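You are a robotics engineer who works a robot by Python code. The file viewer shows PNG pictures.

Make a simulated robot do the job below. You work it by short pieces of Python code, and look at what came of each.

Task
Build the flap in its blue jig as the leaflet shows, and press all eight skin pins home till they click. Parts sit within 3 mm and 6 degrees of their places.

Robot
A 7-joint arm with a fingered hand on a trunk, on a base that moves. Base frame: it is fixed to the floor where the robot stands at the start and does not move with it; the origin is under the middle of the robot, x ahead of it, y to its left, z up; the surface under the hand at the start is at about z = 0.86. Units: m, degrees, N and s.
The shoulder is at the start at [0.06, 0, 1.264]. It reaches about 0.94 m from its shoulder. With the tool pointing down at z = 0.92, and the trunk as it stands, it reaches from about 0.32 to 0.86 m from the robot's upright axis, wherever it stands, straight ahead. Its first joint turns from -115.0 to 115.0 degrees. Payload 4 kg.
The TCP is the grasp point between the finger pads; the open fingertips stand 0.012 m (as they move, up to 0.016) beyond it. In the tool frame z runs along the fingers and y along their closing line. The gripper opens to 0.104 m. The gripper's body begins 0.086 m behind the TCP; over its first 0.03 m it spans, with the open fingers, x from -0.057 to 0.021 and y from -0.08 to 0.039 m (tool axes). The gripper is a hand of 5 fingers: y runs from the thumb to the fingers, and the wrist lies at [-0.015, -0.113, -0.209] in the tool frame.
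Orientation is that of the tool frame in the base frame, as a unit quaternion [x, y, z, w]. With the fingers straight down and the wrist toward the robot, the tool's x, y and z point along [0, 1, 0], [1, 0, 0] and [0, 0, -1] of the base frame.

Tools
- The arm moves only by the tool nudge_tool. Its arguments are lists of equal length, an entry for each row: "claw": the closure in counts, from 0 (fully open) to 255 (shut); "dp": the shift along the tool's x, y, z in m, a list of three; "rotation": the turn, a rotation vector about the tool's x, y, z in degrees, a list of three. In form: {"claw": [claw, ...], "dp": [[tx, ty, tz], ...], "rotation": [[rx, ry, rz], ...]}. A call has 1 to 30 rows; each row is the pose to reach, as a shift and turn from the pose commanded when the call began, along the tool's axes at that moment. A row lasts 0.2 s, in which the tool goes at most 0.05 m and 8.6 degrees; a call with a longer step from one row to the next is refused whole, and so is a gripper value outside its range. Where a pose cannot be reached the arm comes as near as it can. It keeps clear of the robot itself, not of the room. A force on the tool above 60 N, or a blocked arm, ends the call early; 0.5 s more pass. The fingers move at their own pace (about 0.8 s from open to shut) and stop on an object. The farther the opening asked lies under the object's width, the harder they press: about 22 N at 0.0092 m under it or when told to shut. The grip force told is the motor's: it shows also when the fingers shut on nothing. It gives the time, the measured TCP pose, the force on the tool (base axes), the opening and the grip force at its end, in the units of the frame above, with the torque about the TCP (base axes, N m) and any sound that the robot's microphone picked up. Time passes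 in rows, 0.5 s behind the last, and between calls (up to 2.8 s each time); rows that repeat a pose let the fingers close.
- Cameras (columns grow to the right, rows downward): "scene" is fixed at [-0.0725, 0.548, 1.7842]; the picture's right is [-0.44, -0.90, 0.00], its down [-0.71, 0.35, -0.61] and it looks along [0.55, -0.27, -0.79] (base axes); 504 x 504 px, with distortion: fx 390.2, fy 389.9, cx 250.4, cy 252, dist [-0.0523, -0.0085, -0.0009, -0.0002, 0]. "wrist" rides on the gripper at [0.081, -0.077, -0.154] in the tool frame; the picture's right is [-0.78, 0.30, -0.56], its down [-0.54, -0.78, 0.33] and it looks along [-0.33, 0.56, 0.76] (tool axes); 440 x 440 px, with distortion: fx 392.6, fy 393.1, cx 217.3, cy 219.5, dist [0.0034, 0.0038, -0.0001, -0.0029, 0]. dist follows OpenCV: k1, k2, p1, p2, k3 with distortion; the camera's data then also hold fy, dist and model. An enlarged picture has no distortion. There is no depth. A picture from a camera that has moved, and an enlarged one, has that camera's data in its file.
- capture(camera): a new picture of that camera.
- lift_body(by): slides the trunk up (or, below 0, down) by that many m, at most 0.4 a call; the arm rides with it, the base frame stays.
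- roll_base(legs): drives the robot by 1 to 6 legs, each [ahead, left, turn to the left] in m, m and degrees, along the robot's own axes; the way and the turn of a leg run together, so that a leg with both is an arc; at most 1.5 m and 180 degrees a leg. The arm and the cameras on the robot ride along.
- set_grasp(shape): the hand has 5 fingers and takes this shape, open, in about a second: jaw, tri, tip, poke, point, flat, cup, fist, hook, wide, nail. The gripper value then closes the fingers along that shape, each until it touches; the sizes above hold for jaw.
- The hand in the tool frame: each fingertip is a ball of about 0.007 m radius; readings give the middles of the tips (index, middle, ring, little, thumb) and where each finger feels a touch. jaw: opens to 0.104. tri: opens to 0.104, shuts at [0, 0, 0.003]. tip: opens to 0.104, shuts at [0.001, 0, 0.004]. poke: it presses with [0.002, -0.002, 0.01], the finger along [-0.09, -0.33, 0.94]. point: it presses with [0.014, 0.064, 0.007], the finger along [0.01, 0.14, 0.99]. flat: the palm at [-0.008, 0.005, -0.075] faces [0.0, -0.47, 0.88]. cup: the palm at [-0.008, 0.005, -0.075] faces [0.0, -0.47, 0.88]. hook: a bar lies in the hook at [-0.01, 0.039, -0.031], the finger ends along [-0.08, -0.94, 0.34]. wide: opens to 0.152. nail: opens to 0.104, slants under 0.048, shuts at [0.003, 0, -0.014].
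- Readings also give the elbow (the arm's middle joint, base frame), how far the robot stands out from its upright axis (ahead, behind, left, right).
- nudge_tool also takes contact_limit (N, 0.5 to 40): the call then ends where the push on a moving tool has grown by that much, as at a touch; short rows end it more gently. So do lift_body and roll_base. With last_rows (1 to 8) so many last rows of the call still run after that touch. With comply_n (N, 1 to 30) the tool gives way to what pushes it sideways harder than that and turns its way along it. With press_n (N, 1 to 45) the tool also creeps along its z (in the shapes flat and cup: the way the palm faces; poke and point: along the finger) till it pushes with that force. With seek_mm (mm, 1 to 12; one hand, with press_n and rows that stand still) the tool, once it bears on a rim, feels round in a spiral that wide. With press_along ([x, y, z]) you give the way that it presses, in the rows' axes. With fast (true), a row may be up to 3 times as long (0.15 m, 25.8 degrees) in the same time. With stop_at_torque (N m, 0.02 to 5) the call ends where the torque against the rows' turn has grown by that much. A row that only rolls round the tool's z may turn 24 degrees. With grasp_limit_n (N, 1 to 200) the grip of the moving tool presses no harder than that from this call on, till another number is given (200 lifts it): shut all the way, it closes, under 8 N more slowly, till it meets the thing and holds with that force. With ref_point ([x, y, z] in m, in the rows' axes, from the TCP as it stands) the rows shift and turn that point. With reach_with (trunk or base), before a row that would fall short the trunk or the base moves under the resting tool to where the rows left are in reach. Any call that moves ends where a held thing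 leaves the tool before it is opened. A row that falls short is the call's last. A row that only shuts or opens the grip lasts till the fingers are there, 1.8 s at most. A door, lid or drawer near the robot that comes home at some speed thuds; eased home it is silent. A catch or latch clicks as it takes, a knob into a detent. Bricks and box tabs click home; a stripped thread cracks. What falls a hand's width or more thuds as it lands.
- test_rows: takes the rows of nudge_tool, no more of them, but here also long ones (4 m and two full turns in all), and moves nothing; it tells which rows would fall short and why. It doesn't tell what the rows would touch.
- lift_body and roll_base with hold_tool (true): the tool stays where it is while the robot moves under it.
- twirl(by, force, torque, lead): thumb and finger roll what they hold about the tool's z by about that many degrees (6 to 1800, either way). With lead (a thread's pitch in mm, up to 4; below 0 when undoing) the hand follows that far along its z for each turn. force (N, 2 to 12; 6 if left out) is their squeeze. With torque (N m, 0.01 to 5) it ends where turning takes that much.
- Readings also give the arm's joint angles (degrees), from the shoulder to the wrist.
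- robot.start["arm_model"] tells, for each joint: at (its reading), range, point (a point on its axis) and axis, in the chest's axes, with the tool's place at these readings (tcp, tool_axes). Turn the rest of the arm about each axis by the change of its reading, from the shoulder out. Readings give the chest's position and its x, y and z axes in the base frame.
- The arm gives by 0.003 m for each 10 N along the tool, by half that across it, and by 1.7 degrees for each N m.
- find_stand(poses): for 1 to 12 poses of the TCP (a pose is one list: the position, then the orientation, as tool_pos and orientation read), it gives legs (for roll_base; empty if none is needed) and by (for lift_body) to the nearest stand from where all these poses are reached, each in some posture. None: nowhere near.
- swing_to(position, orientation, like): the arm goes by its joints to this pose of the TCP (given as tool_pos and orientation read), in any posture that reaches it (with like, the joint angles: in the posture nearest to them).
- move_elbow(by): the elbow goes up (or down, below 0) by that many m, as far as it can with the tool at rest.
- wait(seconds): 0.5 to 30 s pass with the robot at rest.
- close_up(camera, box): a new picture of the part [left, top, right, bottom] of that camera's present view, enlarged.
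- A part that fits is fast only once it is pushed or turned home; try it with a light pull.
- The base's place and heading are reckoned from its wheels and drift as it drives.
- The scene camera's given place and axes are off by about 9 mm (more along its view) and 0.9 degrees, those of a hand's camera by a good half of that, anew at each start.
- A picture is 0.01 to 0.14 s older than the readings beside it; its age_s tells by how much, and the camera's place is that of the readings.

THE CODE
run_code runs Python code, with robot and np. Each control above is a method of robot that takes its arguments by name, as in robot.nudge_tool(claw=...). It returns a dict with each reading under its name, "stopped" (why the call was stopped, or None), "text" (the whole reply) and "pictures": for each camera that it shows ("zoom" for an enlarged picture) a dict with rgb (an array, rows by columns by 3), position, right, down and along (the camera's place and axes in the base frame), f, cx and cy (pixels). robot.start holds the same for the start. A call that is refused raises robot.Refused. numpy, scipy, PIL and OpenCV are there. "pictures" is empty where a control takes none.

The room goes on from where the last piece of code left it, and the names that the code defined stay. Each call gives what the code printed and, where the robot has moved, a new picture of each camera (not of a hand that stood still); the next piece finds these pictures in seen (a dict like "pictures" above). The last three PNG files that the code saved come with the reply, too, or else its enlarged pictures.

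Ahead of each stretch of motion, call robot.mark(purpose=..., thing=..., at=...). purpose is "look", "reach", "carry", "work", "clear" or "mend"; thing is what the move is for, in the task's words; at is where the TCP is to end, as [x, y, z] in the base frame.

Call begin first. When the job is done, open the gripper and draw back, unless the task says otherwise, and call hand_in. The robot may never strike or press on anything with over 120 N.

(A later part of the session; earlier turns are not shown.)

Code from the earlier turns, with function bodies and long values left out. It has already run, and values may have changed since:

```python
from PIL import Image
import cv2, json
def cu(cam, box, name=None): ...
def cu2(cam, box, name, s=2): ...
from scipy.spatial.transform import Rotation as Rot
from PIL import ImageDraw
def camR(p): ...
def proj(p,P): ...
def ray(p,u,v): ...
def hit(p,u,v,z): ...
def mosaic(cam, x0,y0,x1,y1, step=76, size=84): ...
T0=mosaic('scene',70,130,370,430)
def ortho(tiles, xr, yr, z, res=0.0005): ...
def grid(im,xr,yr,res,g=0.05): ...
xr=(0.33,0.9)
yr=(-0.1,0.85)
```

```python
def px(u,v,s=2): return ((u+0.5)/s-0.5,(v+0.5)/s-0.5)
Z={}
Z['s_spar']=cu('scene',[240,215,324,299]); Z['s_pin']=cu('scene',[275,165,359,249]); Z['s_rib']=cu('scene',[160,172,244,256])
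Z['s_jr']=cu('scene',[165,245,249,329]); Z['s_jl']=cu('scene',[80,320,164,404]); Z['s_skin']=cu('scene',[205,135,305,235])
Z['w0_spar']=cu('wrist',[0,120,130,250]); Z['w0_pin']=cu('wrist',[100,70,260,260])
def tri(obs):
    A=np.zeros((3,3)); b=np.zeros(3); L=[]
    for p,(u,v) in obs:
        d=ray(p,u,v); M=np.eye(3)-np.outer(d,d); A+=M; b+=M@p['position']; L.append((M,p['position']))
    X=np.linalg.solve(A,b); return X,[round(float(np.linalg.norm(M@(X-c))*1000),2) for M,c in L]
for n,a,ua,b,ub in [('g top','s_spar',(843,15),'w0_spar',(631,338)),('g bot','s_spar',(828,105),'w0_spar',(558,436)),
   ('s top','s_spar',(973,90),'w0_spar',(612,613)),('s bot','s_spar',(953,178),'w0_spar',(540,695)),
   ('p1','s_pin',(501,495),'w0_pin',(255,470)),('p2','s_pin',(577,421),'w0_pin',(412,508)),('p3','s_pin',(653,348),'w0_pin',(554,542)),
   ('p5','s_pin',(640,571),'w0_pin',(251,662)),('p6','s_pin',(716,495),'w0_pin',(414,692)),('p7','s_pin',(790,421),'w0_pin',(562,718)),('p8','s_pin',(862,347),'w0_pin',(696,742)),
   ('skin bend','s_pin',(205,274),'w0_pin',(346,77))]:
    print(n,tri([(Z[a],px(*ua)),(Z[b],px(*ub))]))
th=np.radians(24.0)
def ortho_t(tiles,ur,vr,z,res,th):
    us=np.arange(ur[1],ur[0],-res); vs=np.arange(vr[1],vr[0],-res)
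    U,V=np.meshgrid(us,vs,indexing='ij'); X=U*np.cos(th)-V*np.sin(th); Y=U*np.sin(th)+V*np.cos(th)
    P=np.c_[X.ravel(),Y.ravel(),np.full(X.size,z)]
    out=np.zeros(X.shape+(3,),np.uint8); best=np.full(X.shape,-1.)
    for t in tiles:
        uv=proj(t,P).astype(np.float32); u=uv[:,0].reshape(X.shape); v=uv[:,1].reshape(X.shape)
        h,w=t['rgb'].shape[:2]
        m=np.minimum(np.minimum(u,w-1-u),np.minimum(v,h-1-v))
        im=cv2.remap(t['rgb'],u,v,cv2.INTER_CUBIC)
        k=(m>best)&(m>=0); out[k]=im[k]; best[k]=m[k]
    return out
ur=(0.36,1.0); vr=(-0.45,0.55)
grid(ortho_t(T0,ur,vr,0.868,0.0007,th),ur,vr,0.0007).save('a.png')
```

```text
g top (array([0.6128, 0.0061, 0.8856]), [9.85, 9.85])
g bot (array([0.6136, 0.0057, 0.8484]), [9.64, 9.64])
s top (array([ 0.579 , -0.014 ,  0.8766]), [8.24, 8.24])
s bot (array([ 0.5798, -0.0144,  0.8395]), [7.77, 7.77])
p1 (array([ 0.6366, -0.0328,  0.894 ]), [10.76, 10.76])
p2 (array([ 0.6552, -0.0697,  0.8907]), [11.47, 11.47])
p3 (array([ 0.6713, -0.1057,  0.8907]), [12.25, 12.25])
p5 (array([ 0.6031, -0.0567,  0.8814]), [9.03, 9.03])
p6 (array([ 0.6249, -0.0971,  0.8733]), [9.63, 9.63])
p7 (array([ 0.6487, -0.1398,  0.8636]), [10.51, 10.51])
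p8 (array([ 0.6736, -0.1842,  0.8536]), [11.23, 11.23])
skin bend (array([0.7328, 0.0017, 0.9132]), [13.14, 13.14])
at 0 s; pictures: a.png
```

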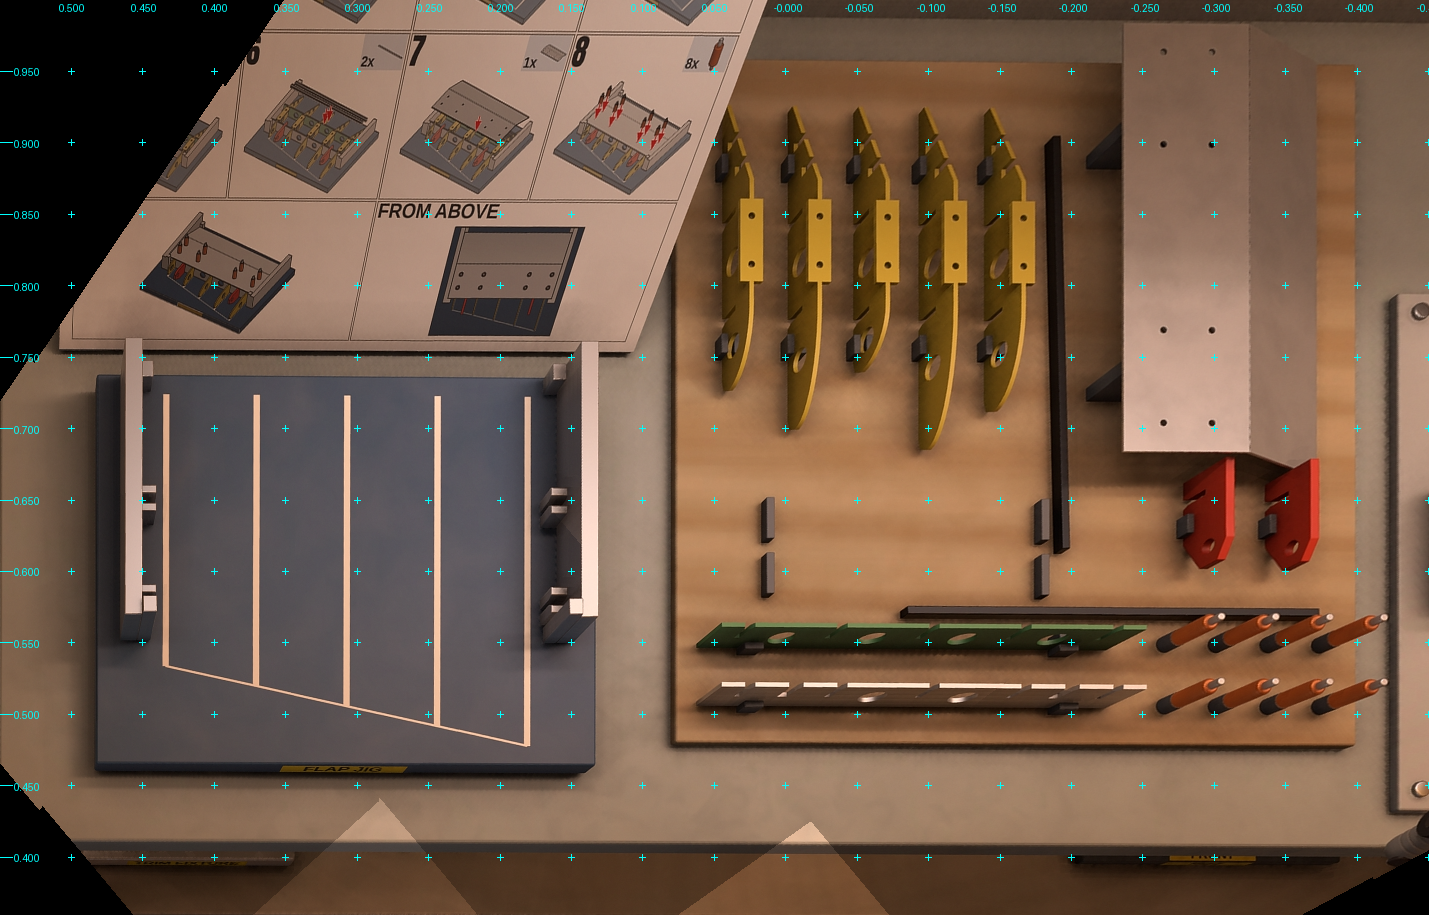

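```python
from scipy.optimize import least_squares
AM=robot.start['arm_model']
Q0=np.array(AM['at']); PT=np.array(AM['point']); AX=np.array(AM['axis']); RG=np.array(AM['range'])
print(np.array(AM['tool_axes']))
def rod(a,t):
    a=a/np.linalg.norm(a); K=np.array([[0,-a[2],a[1]],[a[2],0,-a[0]],[-a[1],a[0],0]]); return np.eye(3)+np.sin(t)*K+(1-np.cos(t))*K@K
def fk(q,full=False):
    R=np.eye(3); t=np.zeros(3); pts=[]
    for i in range(7):
        pts.append(R@PT[i]+t)
        Ri=rod(AX[i],np.radians(q[i]-Q0[i])); ti=PT[i]-Ri@PT[i]
        t=R@ti+t; R=R@Ri
    p=R@np.array(AM['tcp'])+t; Rt=R@np.array(AM['tool_axes']).T
    return (p,Rt,np.array(pts)) if full else (p,Rt)
def ik(p,R,q0,w=0.002):
    def f(q):
        pp,RR=fk(q); return np.r_[(pp-p)*100,Rot.from_matrix(RR@R.T).as_rotvec()*20,(q-q0)*w*0.2]
    s=least_squares(f,np.clip(q0,RG[:,0]+4,RG[:,1]-4),bounds=(RG[:,0]+3,RG[:,1]-3),max_nfev=60)
    return s.x,np.linalg.norm(s.fun[:3])*10,np.degrees(np.linalg.norm(s.fun[3:6])/20)
def Rz(a): return Rot.from_euler('z',a,degrees=True).as_matrix()
R0=np.array([[0,1,0],[1,0,0],[0,0,-1.]]).T
def tool(yaw,lean=0,pitch=0): return Rz(yaw)@R0@Rot.from_euler('YX',[lean,pitch],degrees=True).as_matrix()
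poses={'spar':((0.505,-0.083,0.895),tool(0)),'sparJ':((0.572,0.307,0.905),tool(0)),
'rib1':((0.815,0.043,0.895),tool(90)),'rib5':((0.815,-0.14,0.895),tool(90)),
'rib1m':((0.815,0.043,0.895),tool(-90)),'rib5m':((0.815,-0.14,0.895),tool(-90)),
'ribJ1':((0.61,0.435,0.91),tool(90)),'ribJ5':((0.61,0.18,0.91),tool(90)),
'ribJ1m':((0.61,0.435,0.91),tool(-90)),'ribJ5m':((0.61,0.18,0.91),tool(-90)),
'hinge':((0.635,-0.34,0.895),tool(90)),'hingem':((0.635,-0.34,0.895),tool(-90)),
'str2':((0.76,-0.19,0.875),tool(-90)),'str2p':((0.76,-0.19,0.875),tool(90)),'strJ':((0.70,0.307,0.90),tool(0)),
'skin':((0.81,-0.28,0.90),tool(-90)),'pin':((0.50,-0.375,0.91),tool(0)),'pinJ':((0.625,0.435,0.95),tool(0))}
for ub,vb,zc in [(0.10,0.03,1.264),(0.10,0.03,1.15)]:
    print(ub,vb,zc)
    for n,(p,R) in poses.items():
        q,e,a=ik(np.array(p)-[ub,vb,zc],R,Q0); print('%8s'%n,np.round(q),round(e,1),round(a,1))
ps=robot.start['pictures']['scene']
pz=cu('scene',[150,330,324,504],'a.png'); Z['s_cab']=pz
pz=cu('scene',[280,230,504,454],'b.png'); Z['s_rob']=pz
```

```text
[[ 0.0001  1.      0.    ]
 [ 1.     -0.0001  0.0017]
 [ 0.0017  0.     -1.    ]]
0.1 0.03 1.264
    spar [ 13.  59. -15. 127. -31. -48.  14.] 0.0 0.0
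   sparJ [-73.  68. -38. 105. -19.  -8.  82.] 0.0 0.0
    rib1 [   6.   99.  -27.   10. -115.  -82.   71.] 0.0 0.0
    rib5 [ 21. 101. -57.   5. -88. -87.  61.] 19.2 6.6
   rib1m [ -9.  88.   7.  32. -46.  74. 119.] 0.0 0.0
   rib5m [  3.  86.  -7.  37. -35.  60. 106.] 0.0 0.0
   ribJ1 [ -32.   69.    0.   71. -117.  -35.   70.] 0.0 0.0
   ribJ5 [   1.   62.    7.   91. -126.  -39.   46.] 0.0 0.0
  ribJ1m [-49.  94.   9.  16. -32. 100. 143.] 0.0 0.0
  ribJ5m [-33.  65.  -2.  82. -34.  60. 146.] 0.0 0.0
   hinge [  43.  101.  -40.    5. -114. -101.   43.] 3.3 1.1
  hingem [ 20.  70. -14.  76. -49.  28. 110.] 0.0 0.0
    str2 [  5.  80. -10.  54. -37.  47. 109.] 0.0 0.0
   str2p [  27.  103.  -47.    5. -101.  -91.   56.] 9.9 3.4
    strJ [-48.  69. -24.  83. -49.   3.  93.] 0.0 0.0
    skin [ 18.  91.   5.  25. -48.  61.  94.] 0.0 0.0
     pin [  60.   62.   -1.   89. -103.  -34.   50.] 0.0 0.0
    pinJ [-72.  69. -38.  80.  11.  17.  52.] 0.0 0.0
0.1 0.03 1.15
    spar [ 16.  33. -13. 135. -47. -31.  24.] 0.0 0.0
   sparJ [-39.  40.   3. 110. -91.  25. 125.] 0.0 0.0
    rib1 [   4.   81.  -21.   27. -123.  -85.   69.] 0.0 0.0
    rib5 [ 21.  92. -50.   5. -96. -96.  66.] 12.8 4.3
   rib1m [ -9.  74.   7.  41. -44.  78. 115.] 0.0 0.0
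   rib5m [  2.  72.  -8.  46. -33.  64. 101.] 0.0 0.0
   ribJ1 [ -30.   55.    4.   76. -131.  -38.   85.] 0.0 0.0
   ribJ5 [  -3.   46.    3.   96. -129.  -48.   56.] 0.0 0.0
  ribJ1m [-49.  79.   4.  28. -27. 103. 142.] 0.0 0.0
  ribJ5m [-29.  50.   3.  86. -36.  69. 142.] 0.0 0.0
   hinge [  40.   86.  -29.   19. -126. -106.   42.] 0.0 0.0
  hingem [ 23.  55.  -9.  82. -48.  36. 100.] 0.0 0.0
    str2 [  9.  65.  -3.  62. -43.  54. 107.] 0.0 0.0
   str2p [  27.   93.  -35.    5. -113. -101.   61.] 1.8 0.6
    strJ [-30.  51.   3.  88. -69.  22.  92.] 0.0 0.0
    skin [ 19.  76.   7.  35. -47.  64.  92.] 0.0 0.0
     pin [  58.   47.   -5.   94. -114.  -39.   66.] 0.0 0.0
    pinJ [-48.  48.  -1.  82. -51.  34.  88.] 0.0 0.0
at 0 s; pictures: a.png, b.png
```

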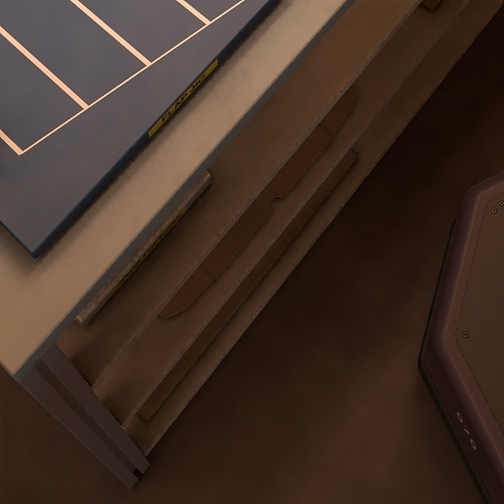

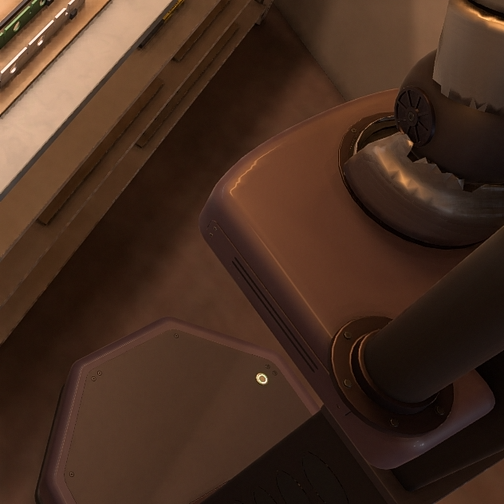

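```python
RT=Rz(24.0)
def T(P): return RT.T@np.asarray(P)
def vert(p,bot,top,z0,s=2):
    B=hit(p,*px(*bot,s),z0); d=ray(p,*px(*top,s)); c=p['position']
    t=((B-c)[:2]@d[:2])/(d[:2]@d[:2]); X=c+t*d
    return T(B), round((X[2]-z0)*1000,1), round(np.linalg.norm((X-B)[:2])*1000,1)
print('shelf foot',T(hit(Z['s_cab'],135,487,0)), T(hit(Z['s_cab'],148,468,0)), 'top corner',T(hit(Z['s_cab'],20,372,0.86)))
zj=0.875; zb=0.866
print('wall',vert(Z['s_jr'],(768,670),(762,573),zj))
print('post',vert(Z['s_jr'],(707,730),(704,627),zj))
print('wall rear',vert(Z['s_jr'],(166,273),(146,178),zj))
print('rear block',vert(Z['s_jr'],(171,324),(161,281),zj))
print('slot blk',vert(Z['s_jr'],(443,541),(437,496),zj), vert(Z['s_jr'],(408,517),(400,462),zj))
print('green',vert(Z['s_spar'],(126,795),(127,716),zb),vert(Z['s_spar'],(828,105),(843,15),zb))
print('silver',vert(Z['s_spar'],(260,887),(262,808),zb),vert(Z['s_spar'],(953,178),(973,90),zb))
print('pin',vert(Z['s_pin'],(616,685),(640,571),zb))
print('hinge',vert(Z['s_pin'],(172,395),(184,309),zb))
# rib side view in its plane
def ortho_v(t,ur,zr,v,res):
    us=np.arange(ur[1],ur[0],-res); zs=np.arange(zr[1],zr[0],-res)
    Zz,U=np.meshgrid(zs,us,indexing='ij'); P=(RT@np.c_[U.ravel(),np.full(U.size,v),Zz.ravel()].T).T
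    uv=proj(t,P).astype(np.float32)
    return cv2.remap(t['rgb'],uv[:,0].reshape(U.shape),uv[:,1].reshape(U.shape),cv2.INTER_CUBIC)
print(T(hit(Z['s_rib'],*px(788,826),zb)),T(hit(Z['s_rib'],*px(567,682),zb)),T(hit(Z['s_rib'],*px(387,560),zb)))
v=T(hit(Z['s_rib'],*px(567,682),zb))[1]
im=ortho_v(Z['s_rib'],(0.69,0.94),(zb-0.01,zb+0.06),v,0.0002)
im=Image.fromarray(im); d=ImageDraw.Draw(im)
for u in np.arange(0.69,0.941,0.01):
    c=(0.94-u)/0.0002; d.line([(c,335),(c,350)],fill=(0,255,255)); d.text((c-10,322),'%.2f'%u,fill=(0,255,255))
for h in np.arange(0,0.06,0.01):
    r=(0.06-h)/0.0002; d.line([(0,r),(1250,r)],fill=(0,120,120))
im.save('a.png')
print('skin',[T(hit(Z['s_skin'],*px(*q),zb+0.04)) for q in [(60,293),(721,668),(877,529),(224,176)]],T(hit(Z['s_skin'],*px(366,144),zb+0.012)))
print('support',T(hit(Z['s_skin'],*px(221,451),zb)),T(hit(Z['s_skin'],*px(585,663),zb)))
pl=cu('scene',[0,160,190,350])
print('leaflet',T(hit(pl,497,254,0.86)),T(hit(pl,197,497,0.86)))
B=T(hit(pl,497,254,0.86)); d=T(ray(pl,371,27)); c=T(pl['position']); print('leaflet top',c+d*(B[1]-c[1])/d[1])
```

```text
shelf foot [0.4188 0.5526 0.    ] [0.4207 0.525  0.    ] top corner [0.4118 0.5455 0.86  ]
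wall (array([0.5474, 0.1522, 0.875 ]), np.float64(41.1), np.float64(0.5))
post (array([0.5475, 0.1725, 0.875 ]), np.float64(43.7), np.float64(1.7))
wall rear (array([0.7316, 0.1628, 0.875 ]), np.float64(37.8), np.float64(0.8))
rear block (array([0.7199, 0.1724, 0.875 ]), np.float64(17.5), np.float64(0.2))
slot blk (array([0.6276, 0.1746, 0.875 ]), np.float64(18.8), np.float64(0.5)) (array([0.6384, 0.1751, 0.875 ]), np.float64(22.9), np.float64(0.6))
green (array([0.5476, 0.0616, 0.866 ]), np.float64(32.7), np.float64(0.2)) (array([ 0.545 , -0.2248,  0.866 ]), np.float64(34.6), np.float64(0.2))
silver (array([0.5073, 0.0613, 0.866 ]), np.float64(33.1), np.float64(0.3)) (array([ 0.5054, -0.2246,  0.866 ]), np.float64(34.1), np.float64(0.3))
pin (array([ 0.5064, -0.2669,  0.866 ]), np.float64(43.6), np.float64(0.5))
hinge (array([ 0.6627, -0.2798,  0.866 ]), np.float64(32.8), np.float64(0.7))
[ 0.701  -0.0035  0.866 ] [ 0.7783 -0.0027  0.866 ] [ 0.8454 -0.0032  0.866 ]
skin [array([ 0.9493, -0.2046,  0.906 ]), array([ 0.6624, -0.2058,  0.906 ]), array([ 0.6623, -0.2894,  0.906 ]), array([ 0.9486, -0.2886,  0.906 ])] [ 0.9461 -0.3623  0.878 ]
support [ 0.884  -0.2124  0.866 ] [ 0.7215 -0.2122  0.866 ]
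leaflet [0.7522 0.1103 0.86  ] [0.7632 0.5097 0.86  ]
leaflet top [0.8841 0.1103 1.1262]
at 0 s; pictures: a.png
```

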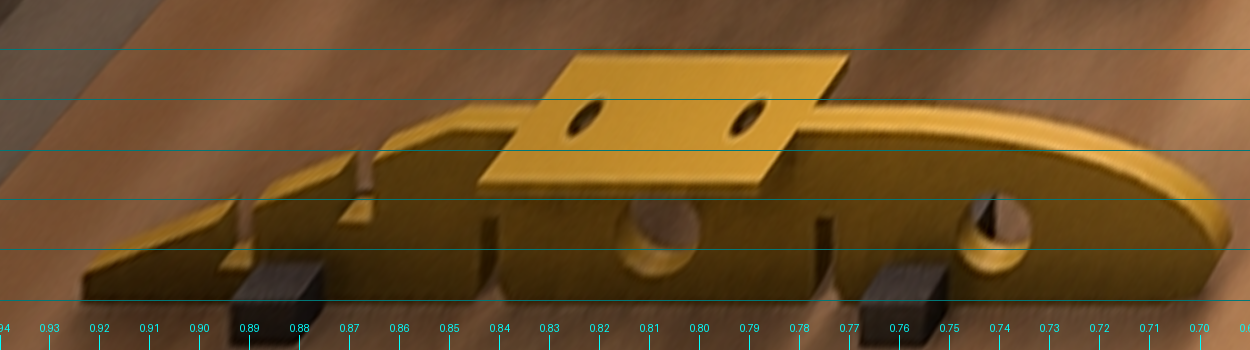

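```python
pw=cu('wrist',[0,0,440,440]); Z['w0']=pw
Image.fromarray(pw['rgb']).resize((1320,1320),Image.LANCZOS).save('a.png')
print(T(hit(pw,2,327,0.86)),T(hit(pw,240,329,0.86)))
print(T(hit(pw,2,240,0.866)),T(hit(pw,232,266,0.866)))
for q in [(558,436),(540,695)]: print(T(hit(Z['w0_spar'],*px(*q),0.866)))
print(vert(Z['w0_spar'],(558,436),(631,338),0.866),vert(Z['w0_spar'],(540,695),(612,613),0.866))
for q in [(255,470),(412,508),(554,542),(251,662),(414,692),(562,718),(696,742)]: print(T(hit(Z['w0_pin'],*px(*q),0.866+0.0436)))
for q in [(501,495),(577,421),(653,348),(640,571),(716,495),(790,421),(862,347)]: print('s',T(hit(Z['s_pin'],*px(*q),0.866+0.0436)))
```

```text
[ 0.4185 -0.1888  0.86  ] [ 0.4228 -0.4427  0.86  ]
[ 0.493  -0.1776  0.866 ] [ 0.4977 -0.4321  0.866 ]
[ 0.5646 -0.2424  0.866 ]
[ 0.5216 -0.2432  0.866 ]
(array([ 0.5646, -0.2424,  0.866 ]), np.float64(35.4), np.float64(0.1)) (array([ 0.5216, -0.2432,  0.866 ]), np.float64(34.6), np.float64(0.1))
[ 0.5711 -0.2874  0.9096]
[ 0.5716 -0.3268  0.9096]
[ 0.5722 -0.3661  0.9096]
[ 0.5248 -0.2879  0.9096]
[ 0.5252 -0.3271  0.9096]
[ 0.5259 -0.3665  0.9096]
[ 0.5265 -0.4059  0.9096]
s [ 0.55   -0.2666  0.9096]
s [ 0.5499 -0.3026  0.9096]
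s [ 0.5496 -0.3393  0.9096]
s [ 0.5069 -0.2667  0.9096]
s [ 0.5066 -0.3029  0.9096]
s [ 0.5063 -0.339   0.9096]
s [ 0.5064 -0.3758  0.9096]
at 0 s; pictures: a.png
```

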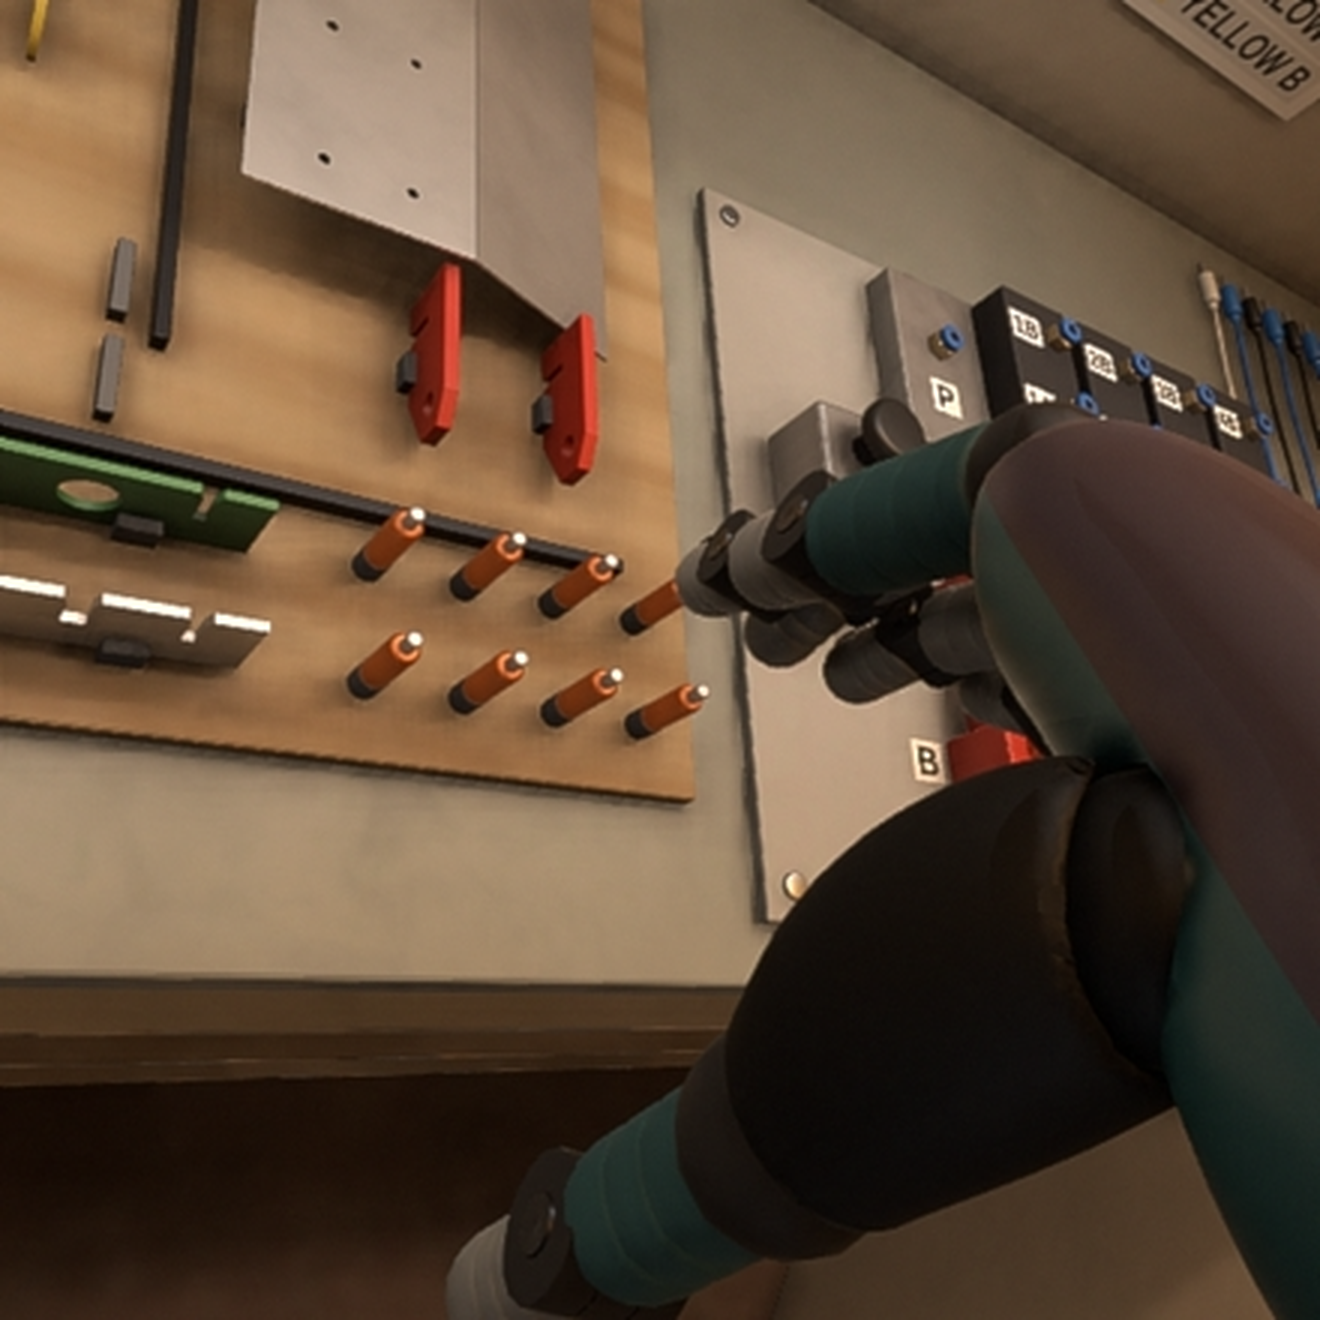

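```python
LOG=[]
def show(r,keys=('clock','stopped','tool_pos','orientation','force','torque','opening','grip_force','joint angles')):
    for k in keys:
        if k in r: print(k,':',r[k])
robot.mark(purpose='reach',thing='silver front spar',at=[0.50,0.12,0.92])
r=robot.roll_base(legs=[[0.102,0,24]]); print(r['text']); S=r
```

```text
clock: 1.8
tool_pos: [0.5552, 0.1618, 1.0939]
orientation: [0.539, 0.842, 0.0, 0.001]
force: [-0.1, 1.1, -0.8]
torque: [0.0, 0.0, 0.01]
opening: 0.1035
grip_force: 0.2
shape: jaw
fingertips: [[0.006, 0.0578, 0.0038], [-0.0105, 0.059, 0.0038], [-0.0271, 0.0595, -0.0003], [-0.0426, 0.0572, -0.0194], [-0.0003, -0.059, 0.0026]]
joint angles: [20.7, 19.6, 6.4, 126.8, -72.8, -7.3, 59.5]
elbow: [0.2707, 0.0537, 1.5941]
trunk travel left (down, up): [-0.844, 0.146]
robot x, y, heading: [0.1031, 0.0178, 25.2]
stands out: [0.551, 0.276, 0.276, 0.276]
chest position: [0.0997, 0.0216, 1.264]
chest axes: [[0.9072, 0.4206, -0.0004], [-0.4206, 0.9072, -0.0003], [0.0002, 0.0005, 1.0]]
at 2 s; pictures: scene, wrist
```

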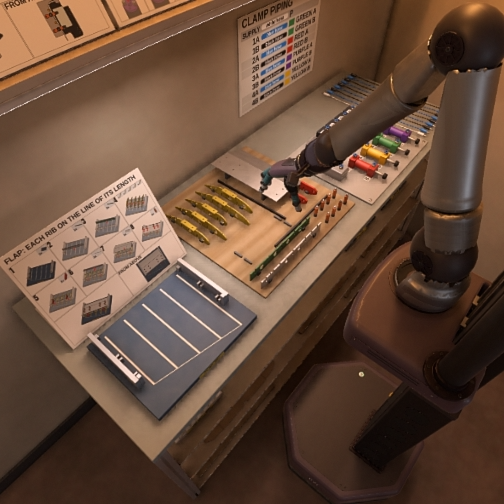

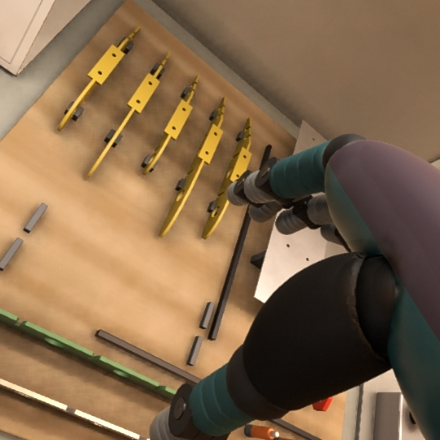

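```python
import time
def stitch(tiles,f):
    t0=tiles[0]
    lo=np.array([min(-t['cx']/t['f'] for t in tiles),min(-t['cy']/t['f'] for t in tiles)])
    hi=np.array([max((t['rgb'].shape[1]-1-t['cx'])/t['f'] for t in tiles),max((t['rgb'].shape[0]-1-t['cy'])/t['f'] for t in tiles)])
    W,H=((hi-lo)*f).astype(int); cx,cy=-lo*f
    acc=np.zeros((H,W,3),np.float32); ws=np.zeros((H,W),np.float32)
    for t in tiles:
        s=f/t['f']; M=np.array([[s,0,cx-s*t['cx']],[0,s,cy-s*t['cy']]]); h,w=t['rgb'].shape[:2]
        x0=max(0,int(M[0,2])-2); y0=max(0,int(M[1,2])-2); x1=min(W,int(M[0,2]+s*w)+3); y1=min(H,int(M[1,2]+s*h)+3)
        M[:,2]-=[x0,y0]
        wx=np.minimum(np.arange(w),np.arange(w)[::-1]); wy=np.minimum(np.arange(h),np.arange(h)[::-1])
        wt=(np.minimum.outer(wy,wx).astype(np.float32))**2
        wt=cv2.warpAffine(wt,M,(x1-x0,y1-y0),flags=cv2.INTER_LINEAR)
        im=cv2.warpAffine(t['rgb'].astype(np.float32),M,(x1-x0,y1-y0),flags=cv2.INTER_CUBIC,borderMode=cv2.BORDER_REPLICATE)
        acc[y0:y1,x0:x1]+=im*wt[...,None]; ws[y0:y1,x0:x1]+=wt
    out=np.clip(acc/np.maximum(ws,1e-6)[...,None],0,255).astype(np.uint8)
    return dict(rgb=out,f=f,cx=cx,cy=cy,position=t0['position'],right=t0['right'],down=t0['down'],along=t0['along'])
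def tiles_of(cam,box,size):
    x0,y0,x1,y1=box; nx=max(1,int(np.ceil((x1-x0-size)/(size*0.88)))+1); ny=max(1,int(np.ceil((y1-y0-size)/(size*0.88)))+1)
    return [cu(cam,[int(x),int(y),int(x)+size,int(y)+size]) for y in np.linspace(y0,y1-size,ny) for x in np.linspace(x0,x1-size,nx)]
V={}
def wview(name,box=(0,0,440,440),size=110):
    v=stitch(tiles_of('wrist',box,size),392.6*440/size); v['cam']='wrist'; v['S']={k:S[k] for k in S if k not in('pictures',)}; V[name]=v; return v
def sview(name,box=(70,130,370,430),size=84):
    v=stitch(tiles_of('scene',box,size),2320.); v['cam']='scene'; v['S']={k:S[k] for k in S if k not in('pictures',)}; V[name]=v; return v
t=time.time(); v=wview('w1'); print(time.time()-t, v['rgb'].shape)
V['s0']=stitch(T0,2320.); V['s0']['cam']='scene'; print(V['s0']['rgb'].shape)
Image.fromarray(v['rgb']).save('a.png')
print({k:x for k,x in v.items() if k not in('rgb','S')})
```

```text
12.04488468170166 (1759, 1758, 3)
(1902, 1906, 3)
{'f': 1570.4, 'cx': np.float64(865.0702709562789), 'cy': np.float64(878.0666410944893), 'position': array([0.4521, 0.2022, 1.2475]), 'right': array([ 0.5963, -0.5781,  0.557 ]), 'down': array([-0.4784, -0.8131, -0.3318]), 'along': array([ 0.6446, -0.0687, -0.7614]), 'cam': 'wrist'}
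at 2 s; pictures: a.png
```

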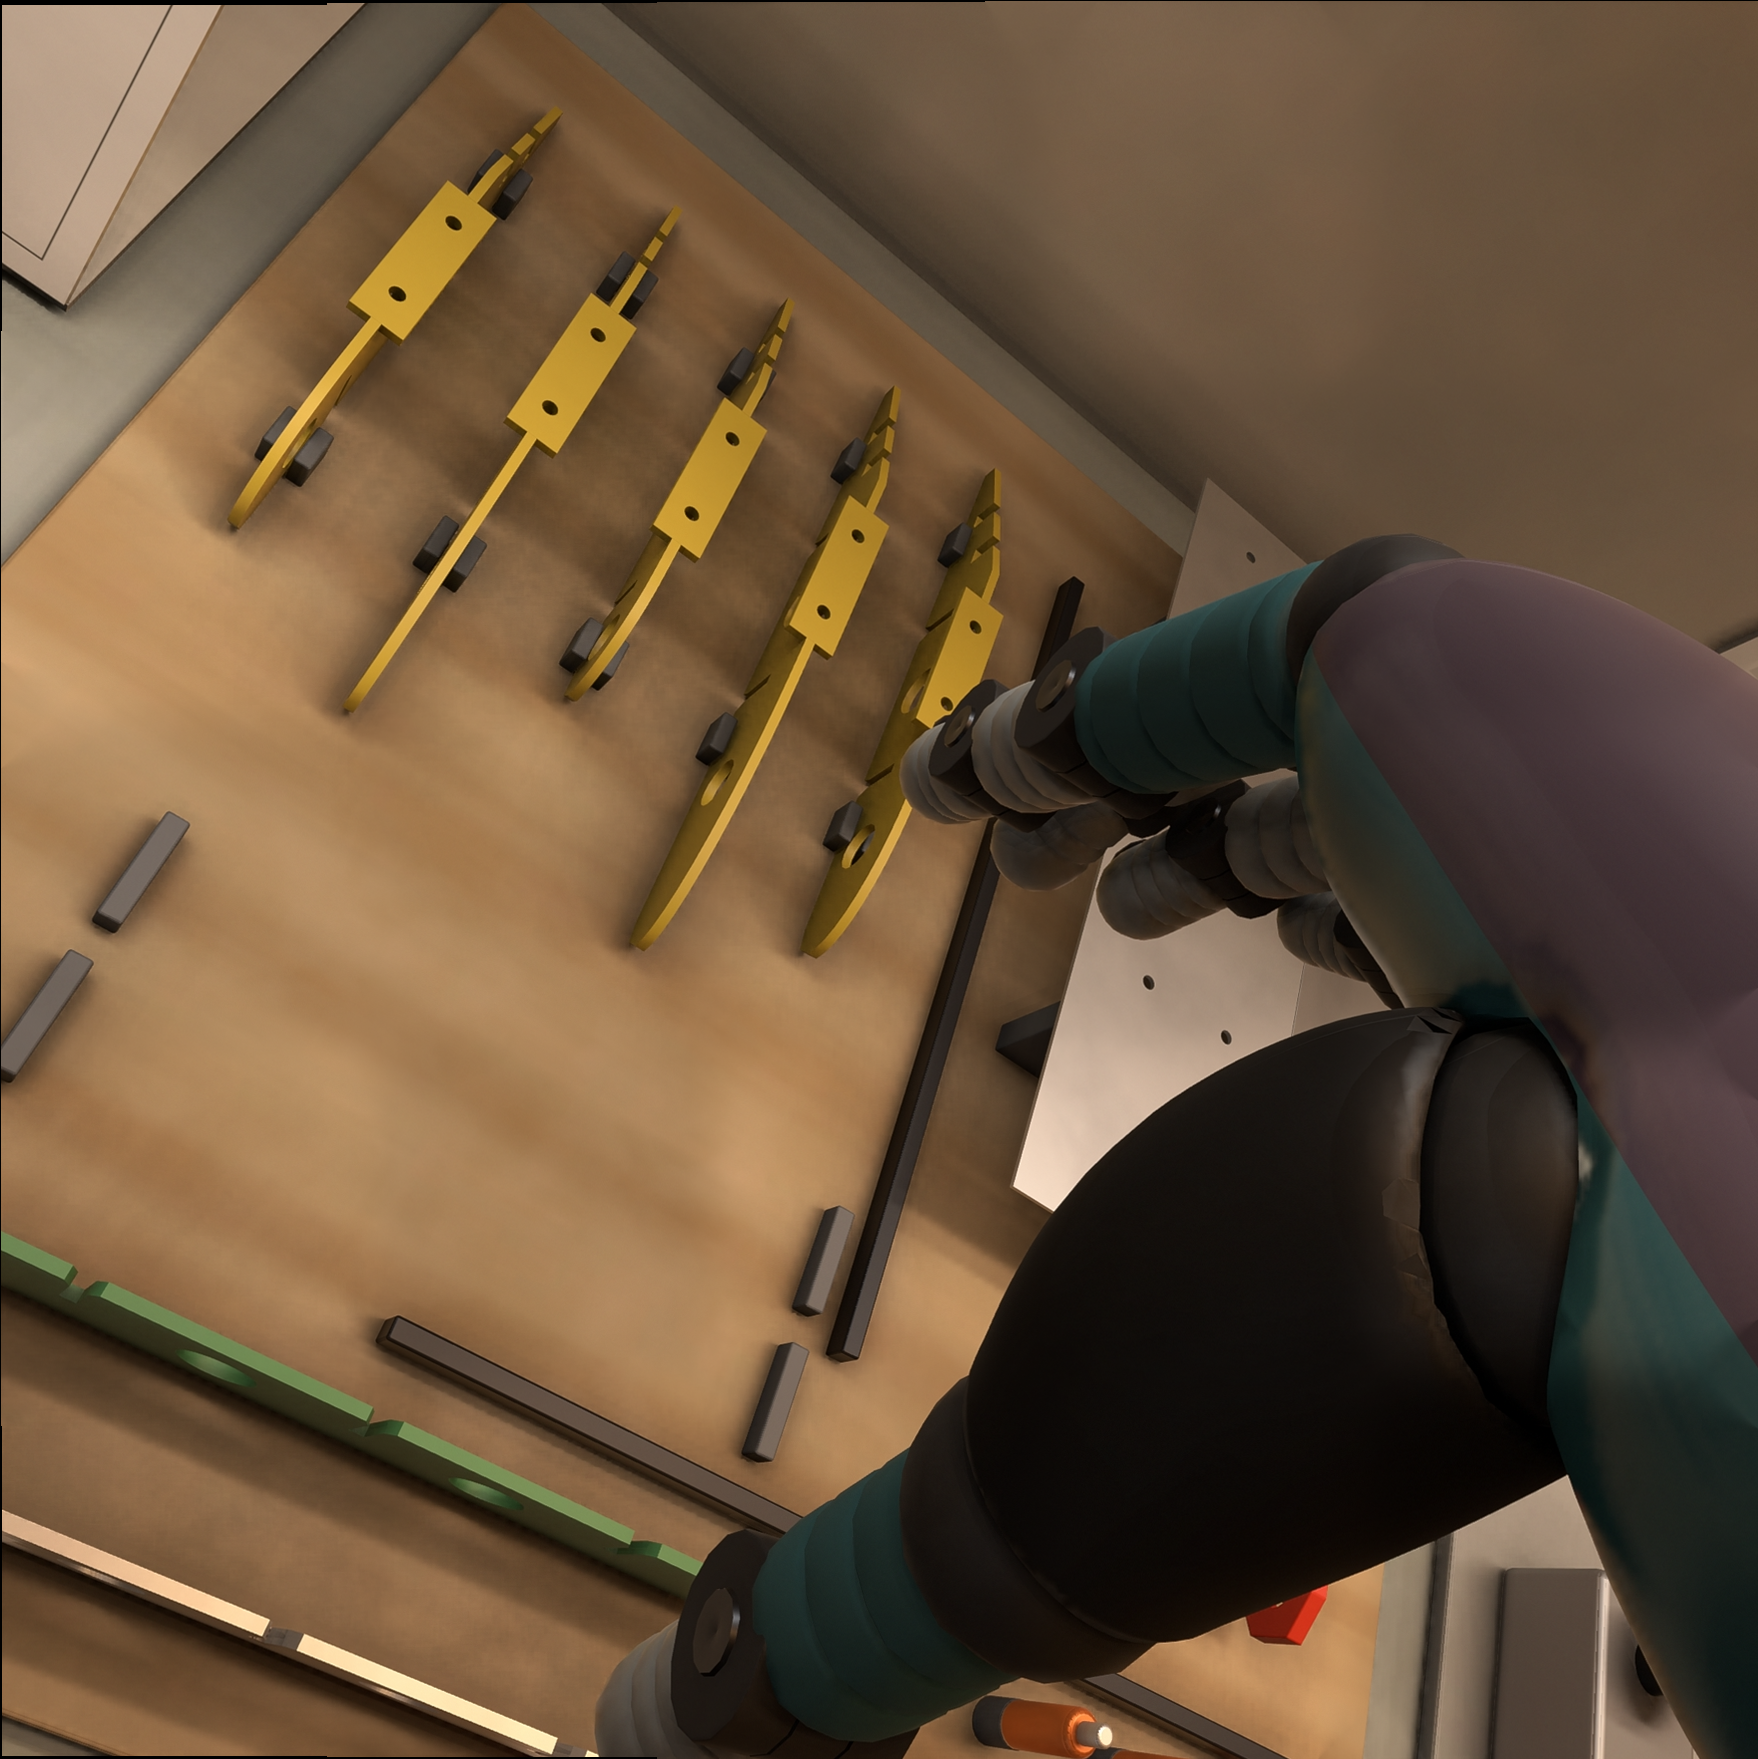

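```python
OBS={}  # point -> {view:(xn,yn,sigma_px,f)}
def blob(p,u,v,r,dark=True):
    g=cv2.cvtColor(p['rgb'],cv2.COLOR_RGB2GRAY).astype(float)
    for it in range(3):
        x0=int(round(u-2*r)); y0=int(round(v-2*r)); n=int(4*r)+1
        w=g[max(y0,0):y0+n,max(x0,0):x0+n]; Y,X=np.mgrid[max(y0,0):max(y0,0)+w.shape[0],max(x0,0):max(x0,0)+w.shape[1]]
        rr=np.hypot(X-u,Y-v)
        if dark:
            bg=np.median(w[(rr>1.3*r)&(rr<1.8*r)]); a=np.clip((bg-w)/bg,0.08,0.4)-0.08
        else:
            mx=np.percentile(w[rr<r],90); a=np.clip(w/mx,0.72,0.88)-0.72
        a=a*(rr<1.5*r); u=(a*X).sum()/a.sum(); v=(a*Y).sum()/a.sum()
    return u,v
def add(name,view,p,uv,s=1,sig=1.0,ref=None,r=4):
    u,v=px(*uv,s)
    if ref:
        u2,v2=blob(p,u,v,r,ref=='dark')
        if np.hypot(u2-u,v2-v)>r*0.8: print('far',name,view,u2-u,v2-v)
        u,v=u2,v2
    OBS.setdefault(name,{})[view]=((u-p['cx'])/p['f'],(v-p['cy'])/p['f'],sig/p['f'])
V['w0']=dict(Z['w0'],cam='wrist',S={k:robot.start[k] for k in robot.start if k!='pictures'})
# rib holes: rear(r), front(f); rack order 1..5 from the left
for i,(a,b,c,d) in enumerate([((302,605),(393,667),(454,222),(397,294)),((430,505),(520,565),(598,334),(550,407)),((554,409),(644,466),(732,439),(692,514)),((673,316),(763,371),(858,536),(824,612)),((789,226),(878,280),(976,626),(947,703))]):
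    add('rib%dr'%(i+1),'s0',Z['s_rib'],a,2,0.4,'dark',5); add('rib%df'%(i+1),'s0',Z['s_rib'],b,2,0.4,'dark',5)
    add('rib%dr'%(i+1),'w1',V['w1'],c,1,0.5,'dark',9); add('rib%df'%(i+1),'w1',V['w1'],d,1,0.5,'dark',9)
sk={'sk1f':(152,277),'sk1r':(216,231),'sk2f':(286,352),'sk2r':(349,305),'sk4f':(571,513),'sk4r':(633,462),'sk5f':(722,598),'sk5r':(783,545)}
for k,q in sk.items(): add(k,'s0',Z['s_skin'],q,2,0.4,'dark',3.5)
add('sk1f','w1',V['w1'],(1251,557),1,0.6,'dark',6); add('sk4f','w1',V['w1'],(1149,982),1,0.5,'dark',8); add('sk4r','w1',V['w1'],(1227,1037),1,0.5,'dark',8)
for k,q in {'sk4f':(332,24),'sk4r':(416,63),'sk5f':(324,158),'sk5r':(413,193)}.items(): add(k,'w0',Z['w0'],q,3,0.25,'dark',2.2)
add('skc_fn','s0',Z['s_skin'],(721,668),2,0.8); add('skc_fn','w1',V['w1'],(1013,1186),1,1.5); add('skc_fn','w0',Z['w0'],(243,172),3,0.6)
add('skc_ff','s0',Z['s_skin'],(60,293),2,1.0); add('skc_ff','w1',V['w1'],(1208,479),1,1.5)
add('skc_bn','s0',Z['s_pin'],(205,274),2,1.0); add('skc_bn','w0',Z['w0_pin'],(346,77),2,1.0)
for k,q in {'p1':(501,495),'p2':(577,421),'p3':(653,348),'p4':(726,277),'p5':(640,571),'p6':(716,495),'p7':(790,421),'p8':(862,347)}.items(): add(k,'s0',Z['s_pin'],q,2,0.5,'light',5)
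for k,q in {'p1':(255,470),'p2':(412,508),'p3':(554,542),'p5':(251,662),'p6':(414,692),'p7':(562,718),'p8':(696,742)}.items(): add(k,'w0',Z['w0_pin'],q,2,0.5,'light',5)
add('p1','w1',V['w1'],(1104,1735),1,0.8,'light',10)
add('gR','s0',Z['s_spar'],(843,15),2,1); add('gR','w0',Z['w0_spar'],(631,338),2,1)
add('gRb','s0',Z['s_spar'],(828,105),2,1.5); add('gRb','w0',Z['w0_spar'],(558,436),2,1)
add('sR','s0',Z['s_spar'],(973,90),2,1); add('sR','w0',Z['w0_spar'],(612,613),2,1)
add('sRb','s0',Z['s_spar'],(953,178),2,1.5); add('sRb','w0',Z['w0_spar'],(540,695),2,1)
add('g3a','s0',Z['s_spar'],(497,352),2,1.2); add('g3a','w1',V['w1'],(368,1421),1,1.5)
add('g2a','s0',Z['s_spar'],(339,508),2,1.2); add('g2a','w1',V['w1'],(65,1281),1,1.5)
add('g4a','s0',Z['s_spar'],(647,204),2,1.2); add('g4a','w1',V['w1'],(631,1543),1,1.5)
add('s3a','s0',Z['s_spar'],(631,435),2,1.2); add('s3a','w1',V['w1'],(264,1635),1,1.5)
add('s4a','s0',Z['s_spar'],(781,284),2,1.2); add('s4a','w1',V['w1'],(553,1754),1,1.5)
ZG={'top':['rib%d%s'%(i,s) for i in range(1,6) for s in 'rf']+['gR','sR','g2a','g3a','g4a','s3a','s4a'],'skin':list(sk)+['skc_fn','skc_ff','skc_bn'],'pin':['p%d'%i for i in range(1,9)],'board':['gRb','sRb']}
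CAL=dict(scene=np.zeros(6),wrist=np.zeros(6),view={},pts={},zg={})
def campose(v,c,dv=None):
    R=camR(v); U,_,Wt=np.linalg.svd(R); R=U@Wt
    p=v['position']+R@c[3:]; R=R@Rot.from_rotvec(c[:3]).as_matrix()
    if dv is not None:
        o=np.array(v['S']['tool_pos']); D=Rot.from_rotvec(dv[:3]).as_matrix(); p=D@(p-o)+o+dv[3:]; R=D@R
    return p,R
def cal(v,name=None):
    # picture with corrected camera data
    p,R=campose(v,CAL[v['cam']],CAL['view'].get(name))
    return dict(v,position=p,right=R[:,0],down=R[:,1],along=R[:,2])
EXTRA=[]
def BA(verbose=True):
    pts=[k for k in OBS if len(OBS[k])>=2 or any(k in g for g in ZG.values())]
    views=sorted({w for k in pts for w in OBS[k] if V[w]['cam']=='wrist'}); gs=list(ZG)
    X0=[]
    for k in pts:
        if k in CAL['pts']: X0.append(CAL['pts'][k]); continue
        w=list(OBS[k])[0]; p,R=campose(V[w],CAL[V[w]['cam']]); d=R@np.r_[OBS[k][w][:2],1]; X0.append(p+d*(0.9-p[2])/d[2])
    x0=np.r_[CAL['scene'],CAL['wrist'],np.concatenate([CAL['view'].get(w,np.zeros(6)) for w in views]),[CAL['zg'].get(g,0.9) for g in gs],np.ravel(X0)]
    nv=len(views); o1=12+6*nv; o2=o1+len(gs)
    byv={}
    for i,k in enumerate(pts):
        for w,o in OBS[k].items(): byv.setdefault(w,[]).append((i,)+o)
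    byv={w:np.array(a) for w,a in byv.items()}
    def f(x,rep=False):
        X=x[o2:].reshape(-1,3); r=[x[:3]/np.radians(0.7),x[3:6]/[0.007,0.007,0.015],x[6:9]/np.radians(0.4),x[9:12]/[0.004,0.004,0.007]]
        for j,w in enumerate(views):
            s=np.r_[np.radians([0.08]*3),[0.0003]*3]
            if w=='w0': s=np.r_[np.radians([0.08,0.08,0.4]),0.003,0.003,0.0003]
            r.append(x[12+6*j:18+6*j]/s)
        for w,a in byv.items():
            if V[w]['cam']=='scene': p,R=campose(V[w],x[:6])
            else: j=views.index(w); p,R=campose(V[w],x[6:12],x[12+6*j:18+6*j])
            q=(X[a[:,0].astype(int)]-p)@R; e=(q[:,:2]/q[:,2:]-a[:,1:3])/a[:,3:4]; r.append(e.ravel())
            if rep:
                n=np.linalg.norm(e,axis=1); print(w,'rms',n.mean().round(2),[(pts[int(a[i,0])],e[i].round(1)) for i in np.where(n>2.5)[0]])
        for j,g in enumerate(gs):
            r.append(np.array([(X[pts.index(k),2]-x[o1+j])/0.0002 for k in ZG[g] if k in pts]))
        for fn in EXTRA: r.append(fn(x,dict(zip(pts,X)),dict(zip(gs,x[o1:o2]))))
        return np.concatenate(r)
    s=least_squares(f,x0,loss='soft_l1',f_scale=2.0,x_scale=0.001,max_nfev=40); x=s.x
    CAL['scene']=x[:6]; CAL['wrist']=x[6:12]
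    for j,w in enumerate(views): CAL['view'][w]=x[12+6*j:18+6*j]
    CAL['zg']=dict(zip(gs,x[o1:o2])); CAL['pts'].update(dict(zip(pts,x[o2:].reshape(-1,3))))
    if verbose:
        f(x,True); sd=np.sqrt(np.diag(np.linalg.inv(s.jac.T@s.jac)))
        print('scene',np.degrees(x[:3]),x[3:6]*1000); print('wrist',np.degrees(x[6:9]),x[9:12]*1000,'sd',np.degrees(sd[6:9]),sd[9:12]*1000)
        for w in views: print(w,np.degrees(CAL['view'][w][:3]),CAL['view'][w][3:]*1000)
        print(CAL['zg'],sd[o1:o2])
BA()
for k,p in CAL['pts'].items(): print(k,T(p))
```

```text
far rib5f w1 5.583379014635625 6.955380005857137
s0 rms 0.6 [('rib5f', array([ 8.5, -4.3]))]
w1 rms 0.32 []
w0 rms 0.28 []
scene [ 0.4557 -0.2713 -0.971 ] [  1.9454  -3.3908 -26.8414]
wrist [-0.5751 -0.0265  0.1761] [-3.0206  0.2036  0.6243] sd [0.2266 0.201  0.27  ] [3.8672 3.4777 6.6924]
w0 [-0.0057 -0.0605  0.5408] [1.7366 2.6258 0.1862]
w1 [-0.0268  0.0679 -0.0347] [-0.015  -0.021  -0.1978]
{'top': np.float64(0.9139144354078941), 'skin': np.float64(0.9200575138748036), 'pin': np.float64(0.9245307641838925), 'board': np.float64(0.8785025688636731)} [0.0091 0.009  0.009  0.0097]
rib1r [0.8341 0.0449 0.9139]
rib1f [0.8008 0.0445 0.914 ]
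rib2r [ 0.8348 -0.0021  0.9139]
rib2f [ 0.8016 -0.0025  0.914 ]
rib3r [ 0.8356 -0.0491  0.9139]
rib3f [ 0.8024 -0.0496  0.9139]
rib4r [ 0.8364 -0.0961  0.9139]
rib4f [ 0.8031 -0.0966  0.9139]
rib5r [ 0.8371 -0.1432  0.9139]
rib5f [ 0.8035 -0.1461  0.9138]
sk1f [ 0.9487 -0.2334  0.9201]
sk1r [ 0.9493 -0.267   0.9201]
sk2f [ 0.8849 -0.234   0.9201]
sk2r [ 0.8853 -0.2674  0.9201]
sk4f [ 0.7579 -0.2364  0.92  ]
sk4r [ 0.7584 -0.2697  0.9201]
sk5f [ 0.6943 -0.2372  0.9201]
sk5r [ 0.6948 -0.2706  0.9201]
skc_fn [ 0.6742 -0.2106  0.9201]
skc_ff [ 0.9667 -0.2059  0.9201]
skc_bn [ 0.6755 -0.2969  0.9201]
p1 [ 0.5605 -0.2753  0.9245]
p2 [ 0.5611 -0.3126  0.9245]
p3 [ 0.5617 -0.3498  0.9245]
p4 [ 0.5623 -0.3873  0.9245]
p5 [ 0.5165 -0.276   0.9245]
p6 [ 0.5171 -0.3132  0.9245]
p7 [ 0.5177 -0.3505  0.9245]
p8 [ 0.5183 -0.3878  0.9245]
gR [ 0.5555 -0.2336  0.9139]
gRb [ 0.556  -0.234   0.8785]
sR [ 0.5144 -0.2342  0.9139]
sRb [ 0.5151 -0.2348  0.8785]
g3a [ 0.5534 -0.0829  0.9139]
g2a [ 0.5522 -0.0192  0.9139]
g4a [ 0.5545 -0.1465  0.9139]
s3a [ 0.5124 -0.0835  0.9139]
s4a [ 0.5131 -0.1472  0.9139]
at 2 s; pictures: none, as the robot has not moved
```

```python
del OBS['rib5f']['w1']
WM_nom=None
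def toolpose(v):
    # tool pose from the nominal wrist camera data (finer than the quaternion)
    R=camR(v); U,_,Wt=np.linalg.svd(R); R=U@Wt
    return np.array(v['S']['tool_pos']), R@WMR.T
Rt=Rot.from_quat(S['orientation']).as_matrix(); Rt0=Rot.from_quat(robot.start['orientation']).as_matrix()
A=Rt.T@camR(V['w1']); B=Rt0.T@camR(V['w0']); print(A,B,Rt.T@(V['w1']['position']-S['tool_pos']),Rt0.T@(V['w0']['position']-robot.start['tool_pos']))
U,_,Wt=np.linalg.svd(A+B); WMR=U@Wt
def crop(p,c,w,h=None,scale=1):
    h=h or w
    x0=int(c[0]-w/2); y0=int(c[1]-h/2)
    M=np.array([[scale,0,(0.5-x0)*scale-0.5],[0,scale,(0.5-y0)*scale-0.5]],float)
    im=cv2.warpAffine(p['rgb'],M,(int(w*scale),int(h*scale)),flags=cv2.INTER_CUBIC)
    return dict(p,rgb=im,f=p['f']*scale,cx=p['cx']*scale+M[0,2],cy=p['cy']*scale+M[1,2])
def gam(im,g=0.6): return (255*(im/255.)**g).astype(np.uint8)
def drawballs(p,C,r=0.007,col=(0,255,0),im=None):
    im=p['rgb'].copy() if im is None else im
    for c in C:
        d=c-p['position']; L=np.linalg.norm(d); d/=L; a=np.cross(d,[0.3,0.5,0.8]); a/=np.linalg.norm(a); b=np.cross(d,a)
        t=np.linspace(0,2*np.pi,60); P=c+r*(np.outer(np.cos(t),a)+np.outer(np.sin(t),b))
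        cv2.polylines(im,[np.round(proj(p,P)*16).astype(np.int32)],True,col,1,cv2.LINE_AA,4)
    return im
p,R=toolpose(V['w1']); C=np.array(S['fingertips'])@R.T+p
c=cal(V['w1']); q=crop(c,(1120,850),520,300,2); q['rgb']=gam(q['rgb']); q2=crop(c,(680,1660),260,200,3); q2['rgb']=gam(q2['rgb'])
Image.fromarray(drawballs(q,C)).save('a.png'); Image.fromarray(drawballs(q2,C)).save('b.png')
z=cu('scene',[245,145,329,229]); z['cam']='scene'; Z['s1_hand']=z; q=crop(cal(z),(252,252),504,504,2); q['rgb']=gam(q['rgb']); Image.fromarray(drawballs(q,C)).save('c.png')
```

```text
[[-0.7756 -0.5376 -0.331 ]
 [ 0.3001 -0.7752  0.5558]
 [-0.5554  0.3319  0.7626]] [[-0.7764 -0.5346 -0.3341]
 [ 0.2958 -0.7769  0.5559]
 [-0.5566  0.3327  0.7612]] [ 0.0796 -0.0766 -0.1538] [ 0.0827 -0.0785 -0.154 ]
at 2 s; pictures: a.png, b.png, c.png
```

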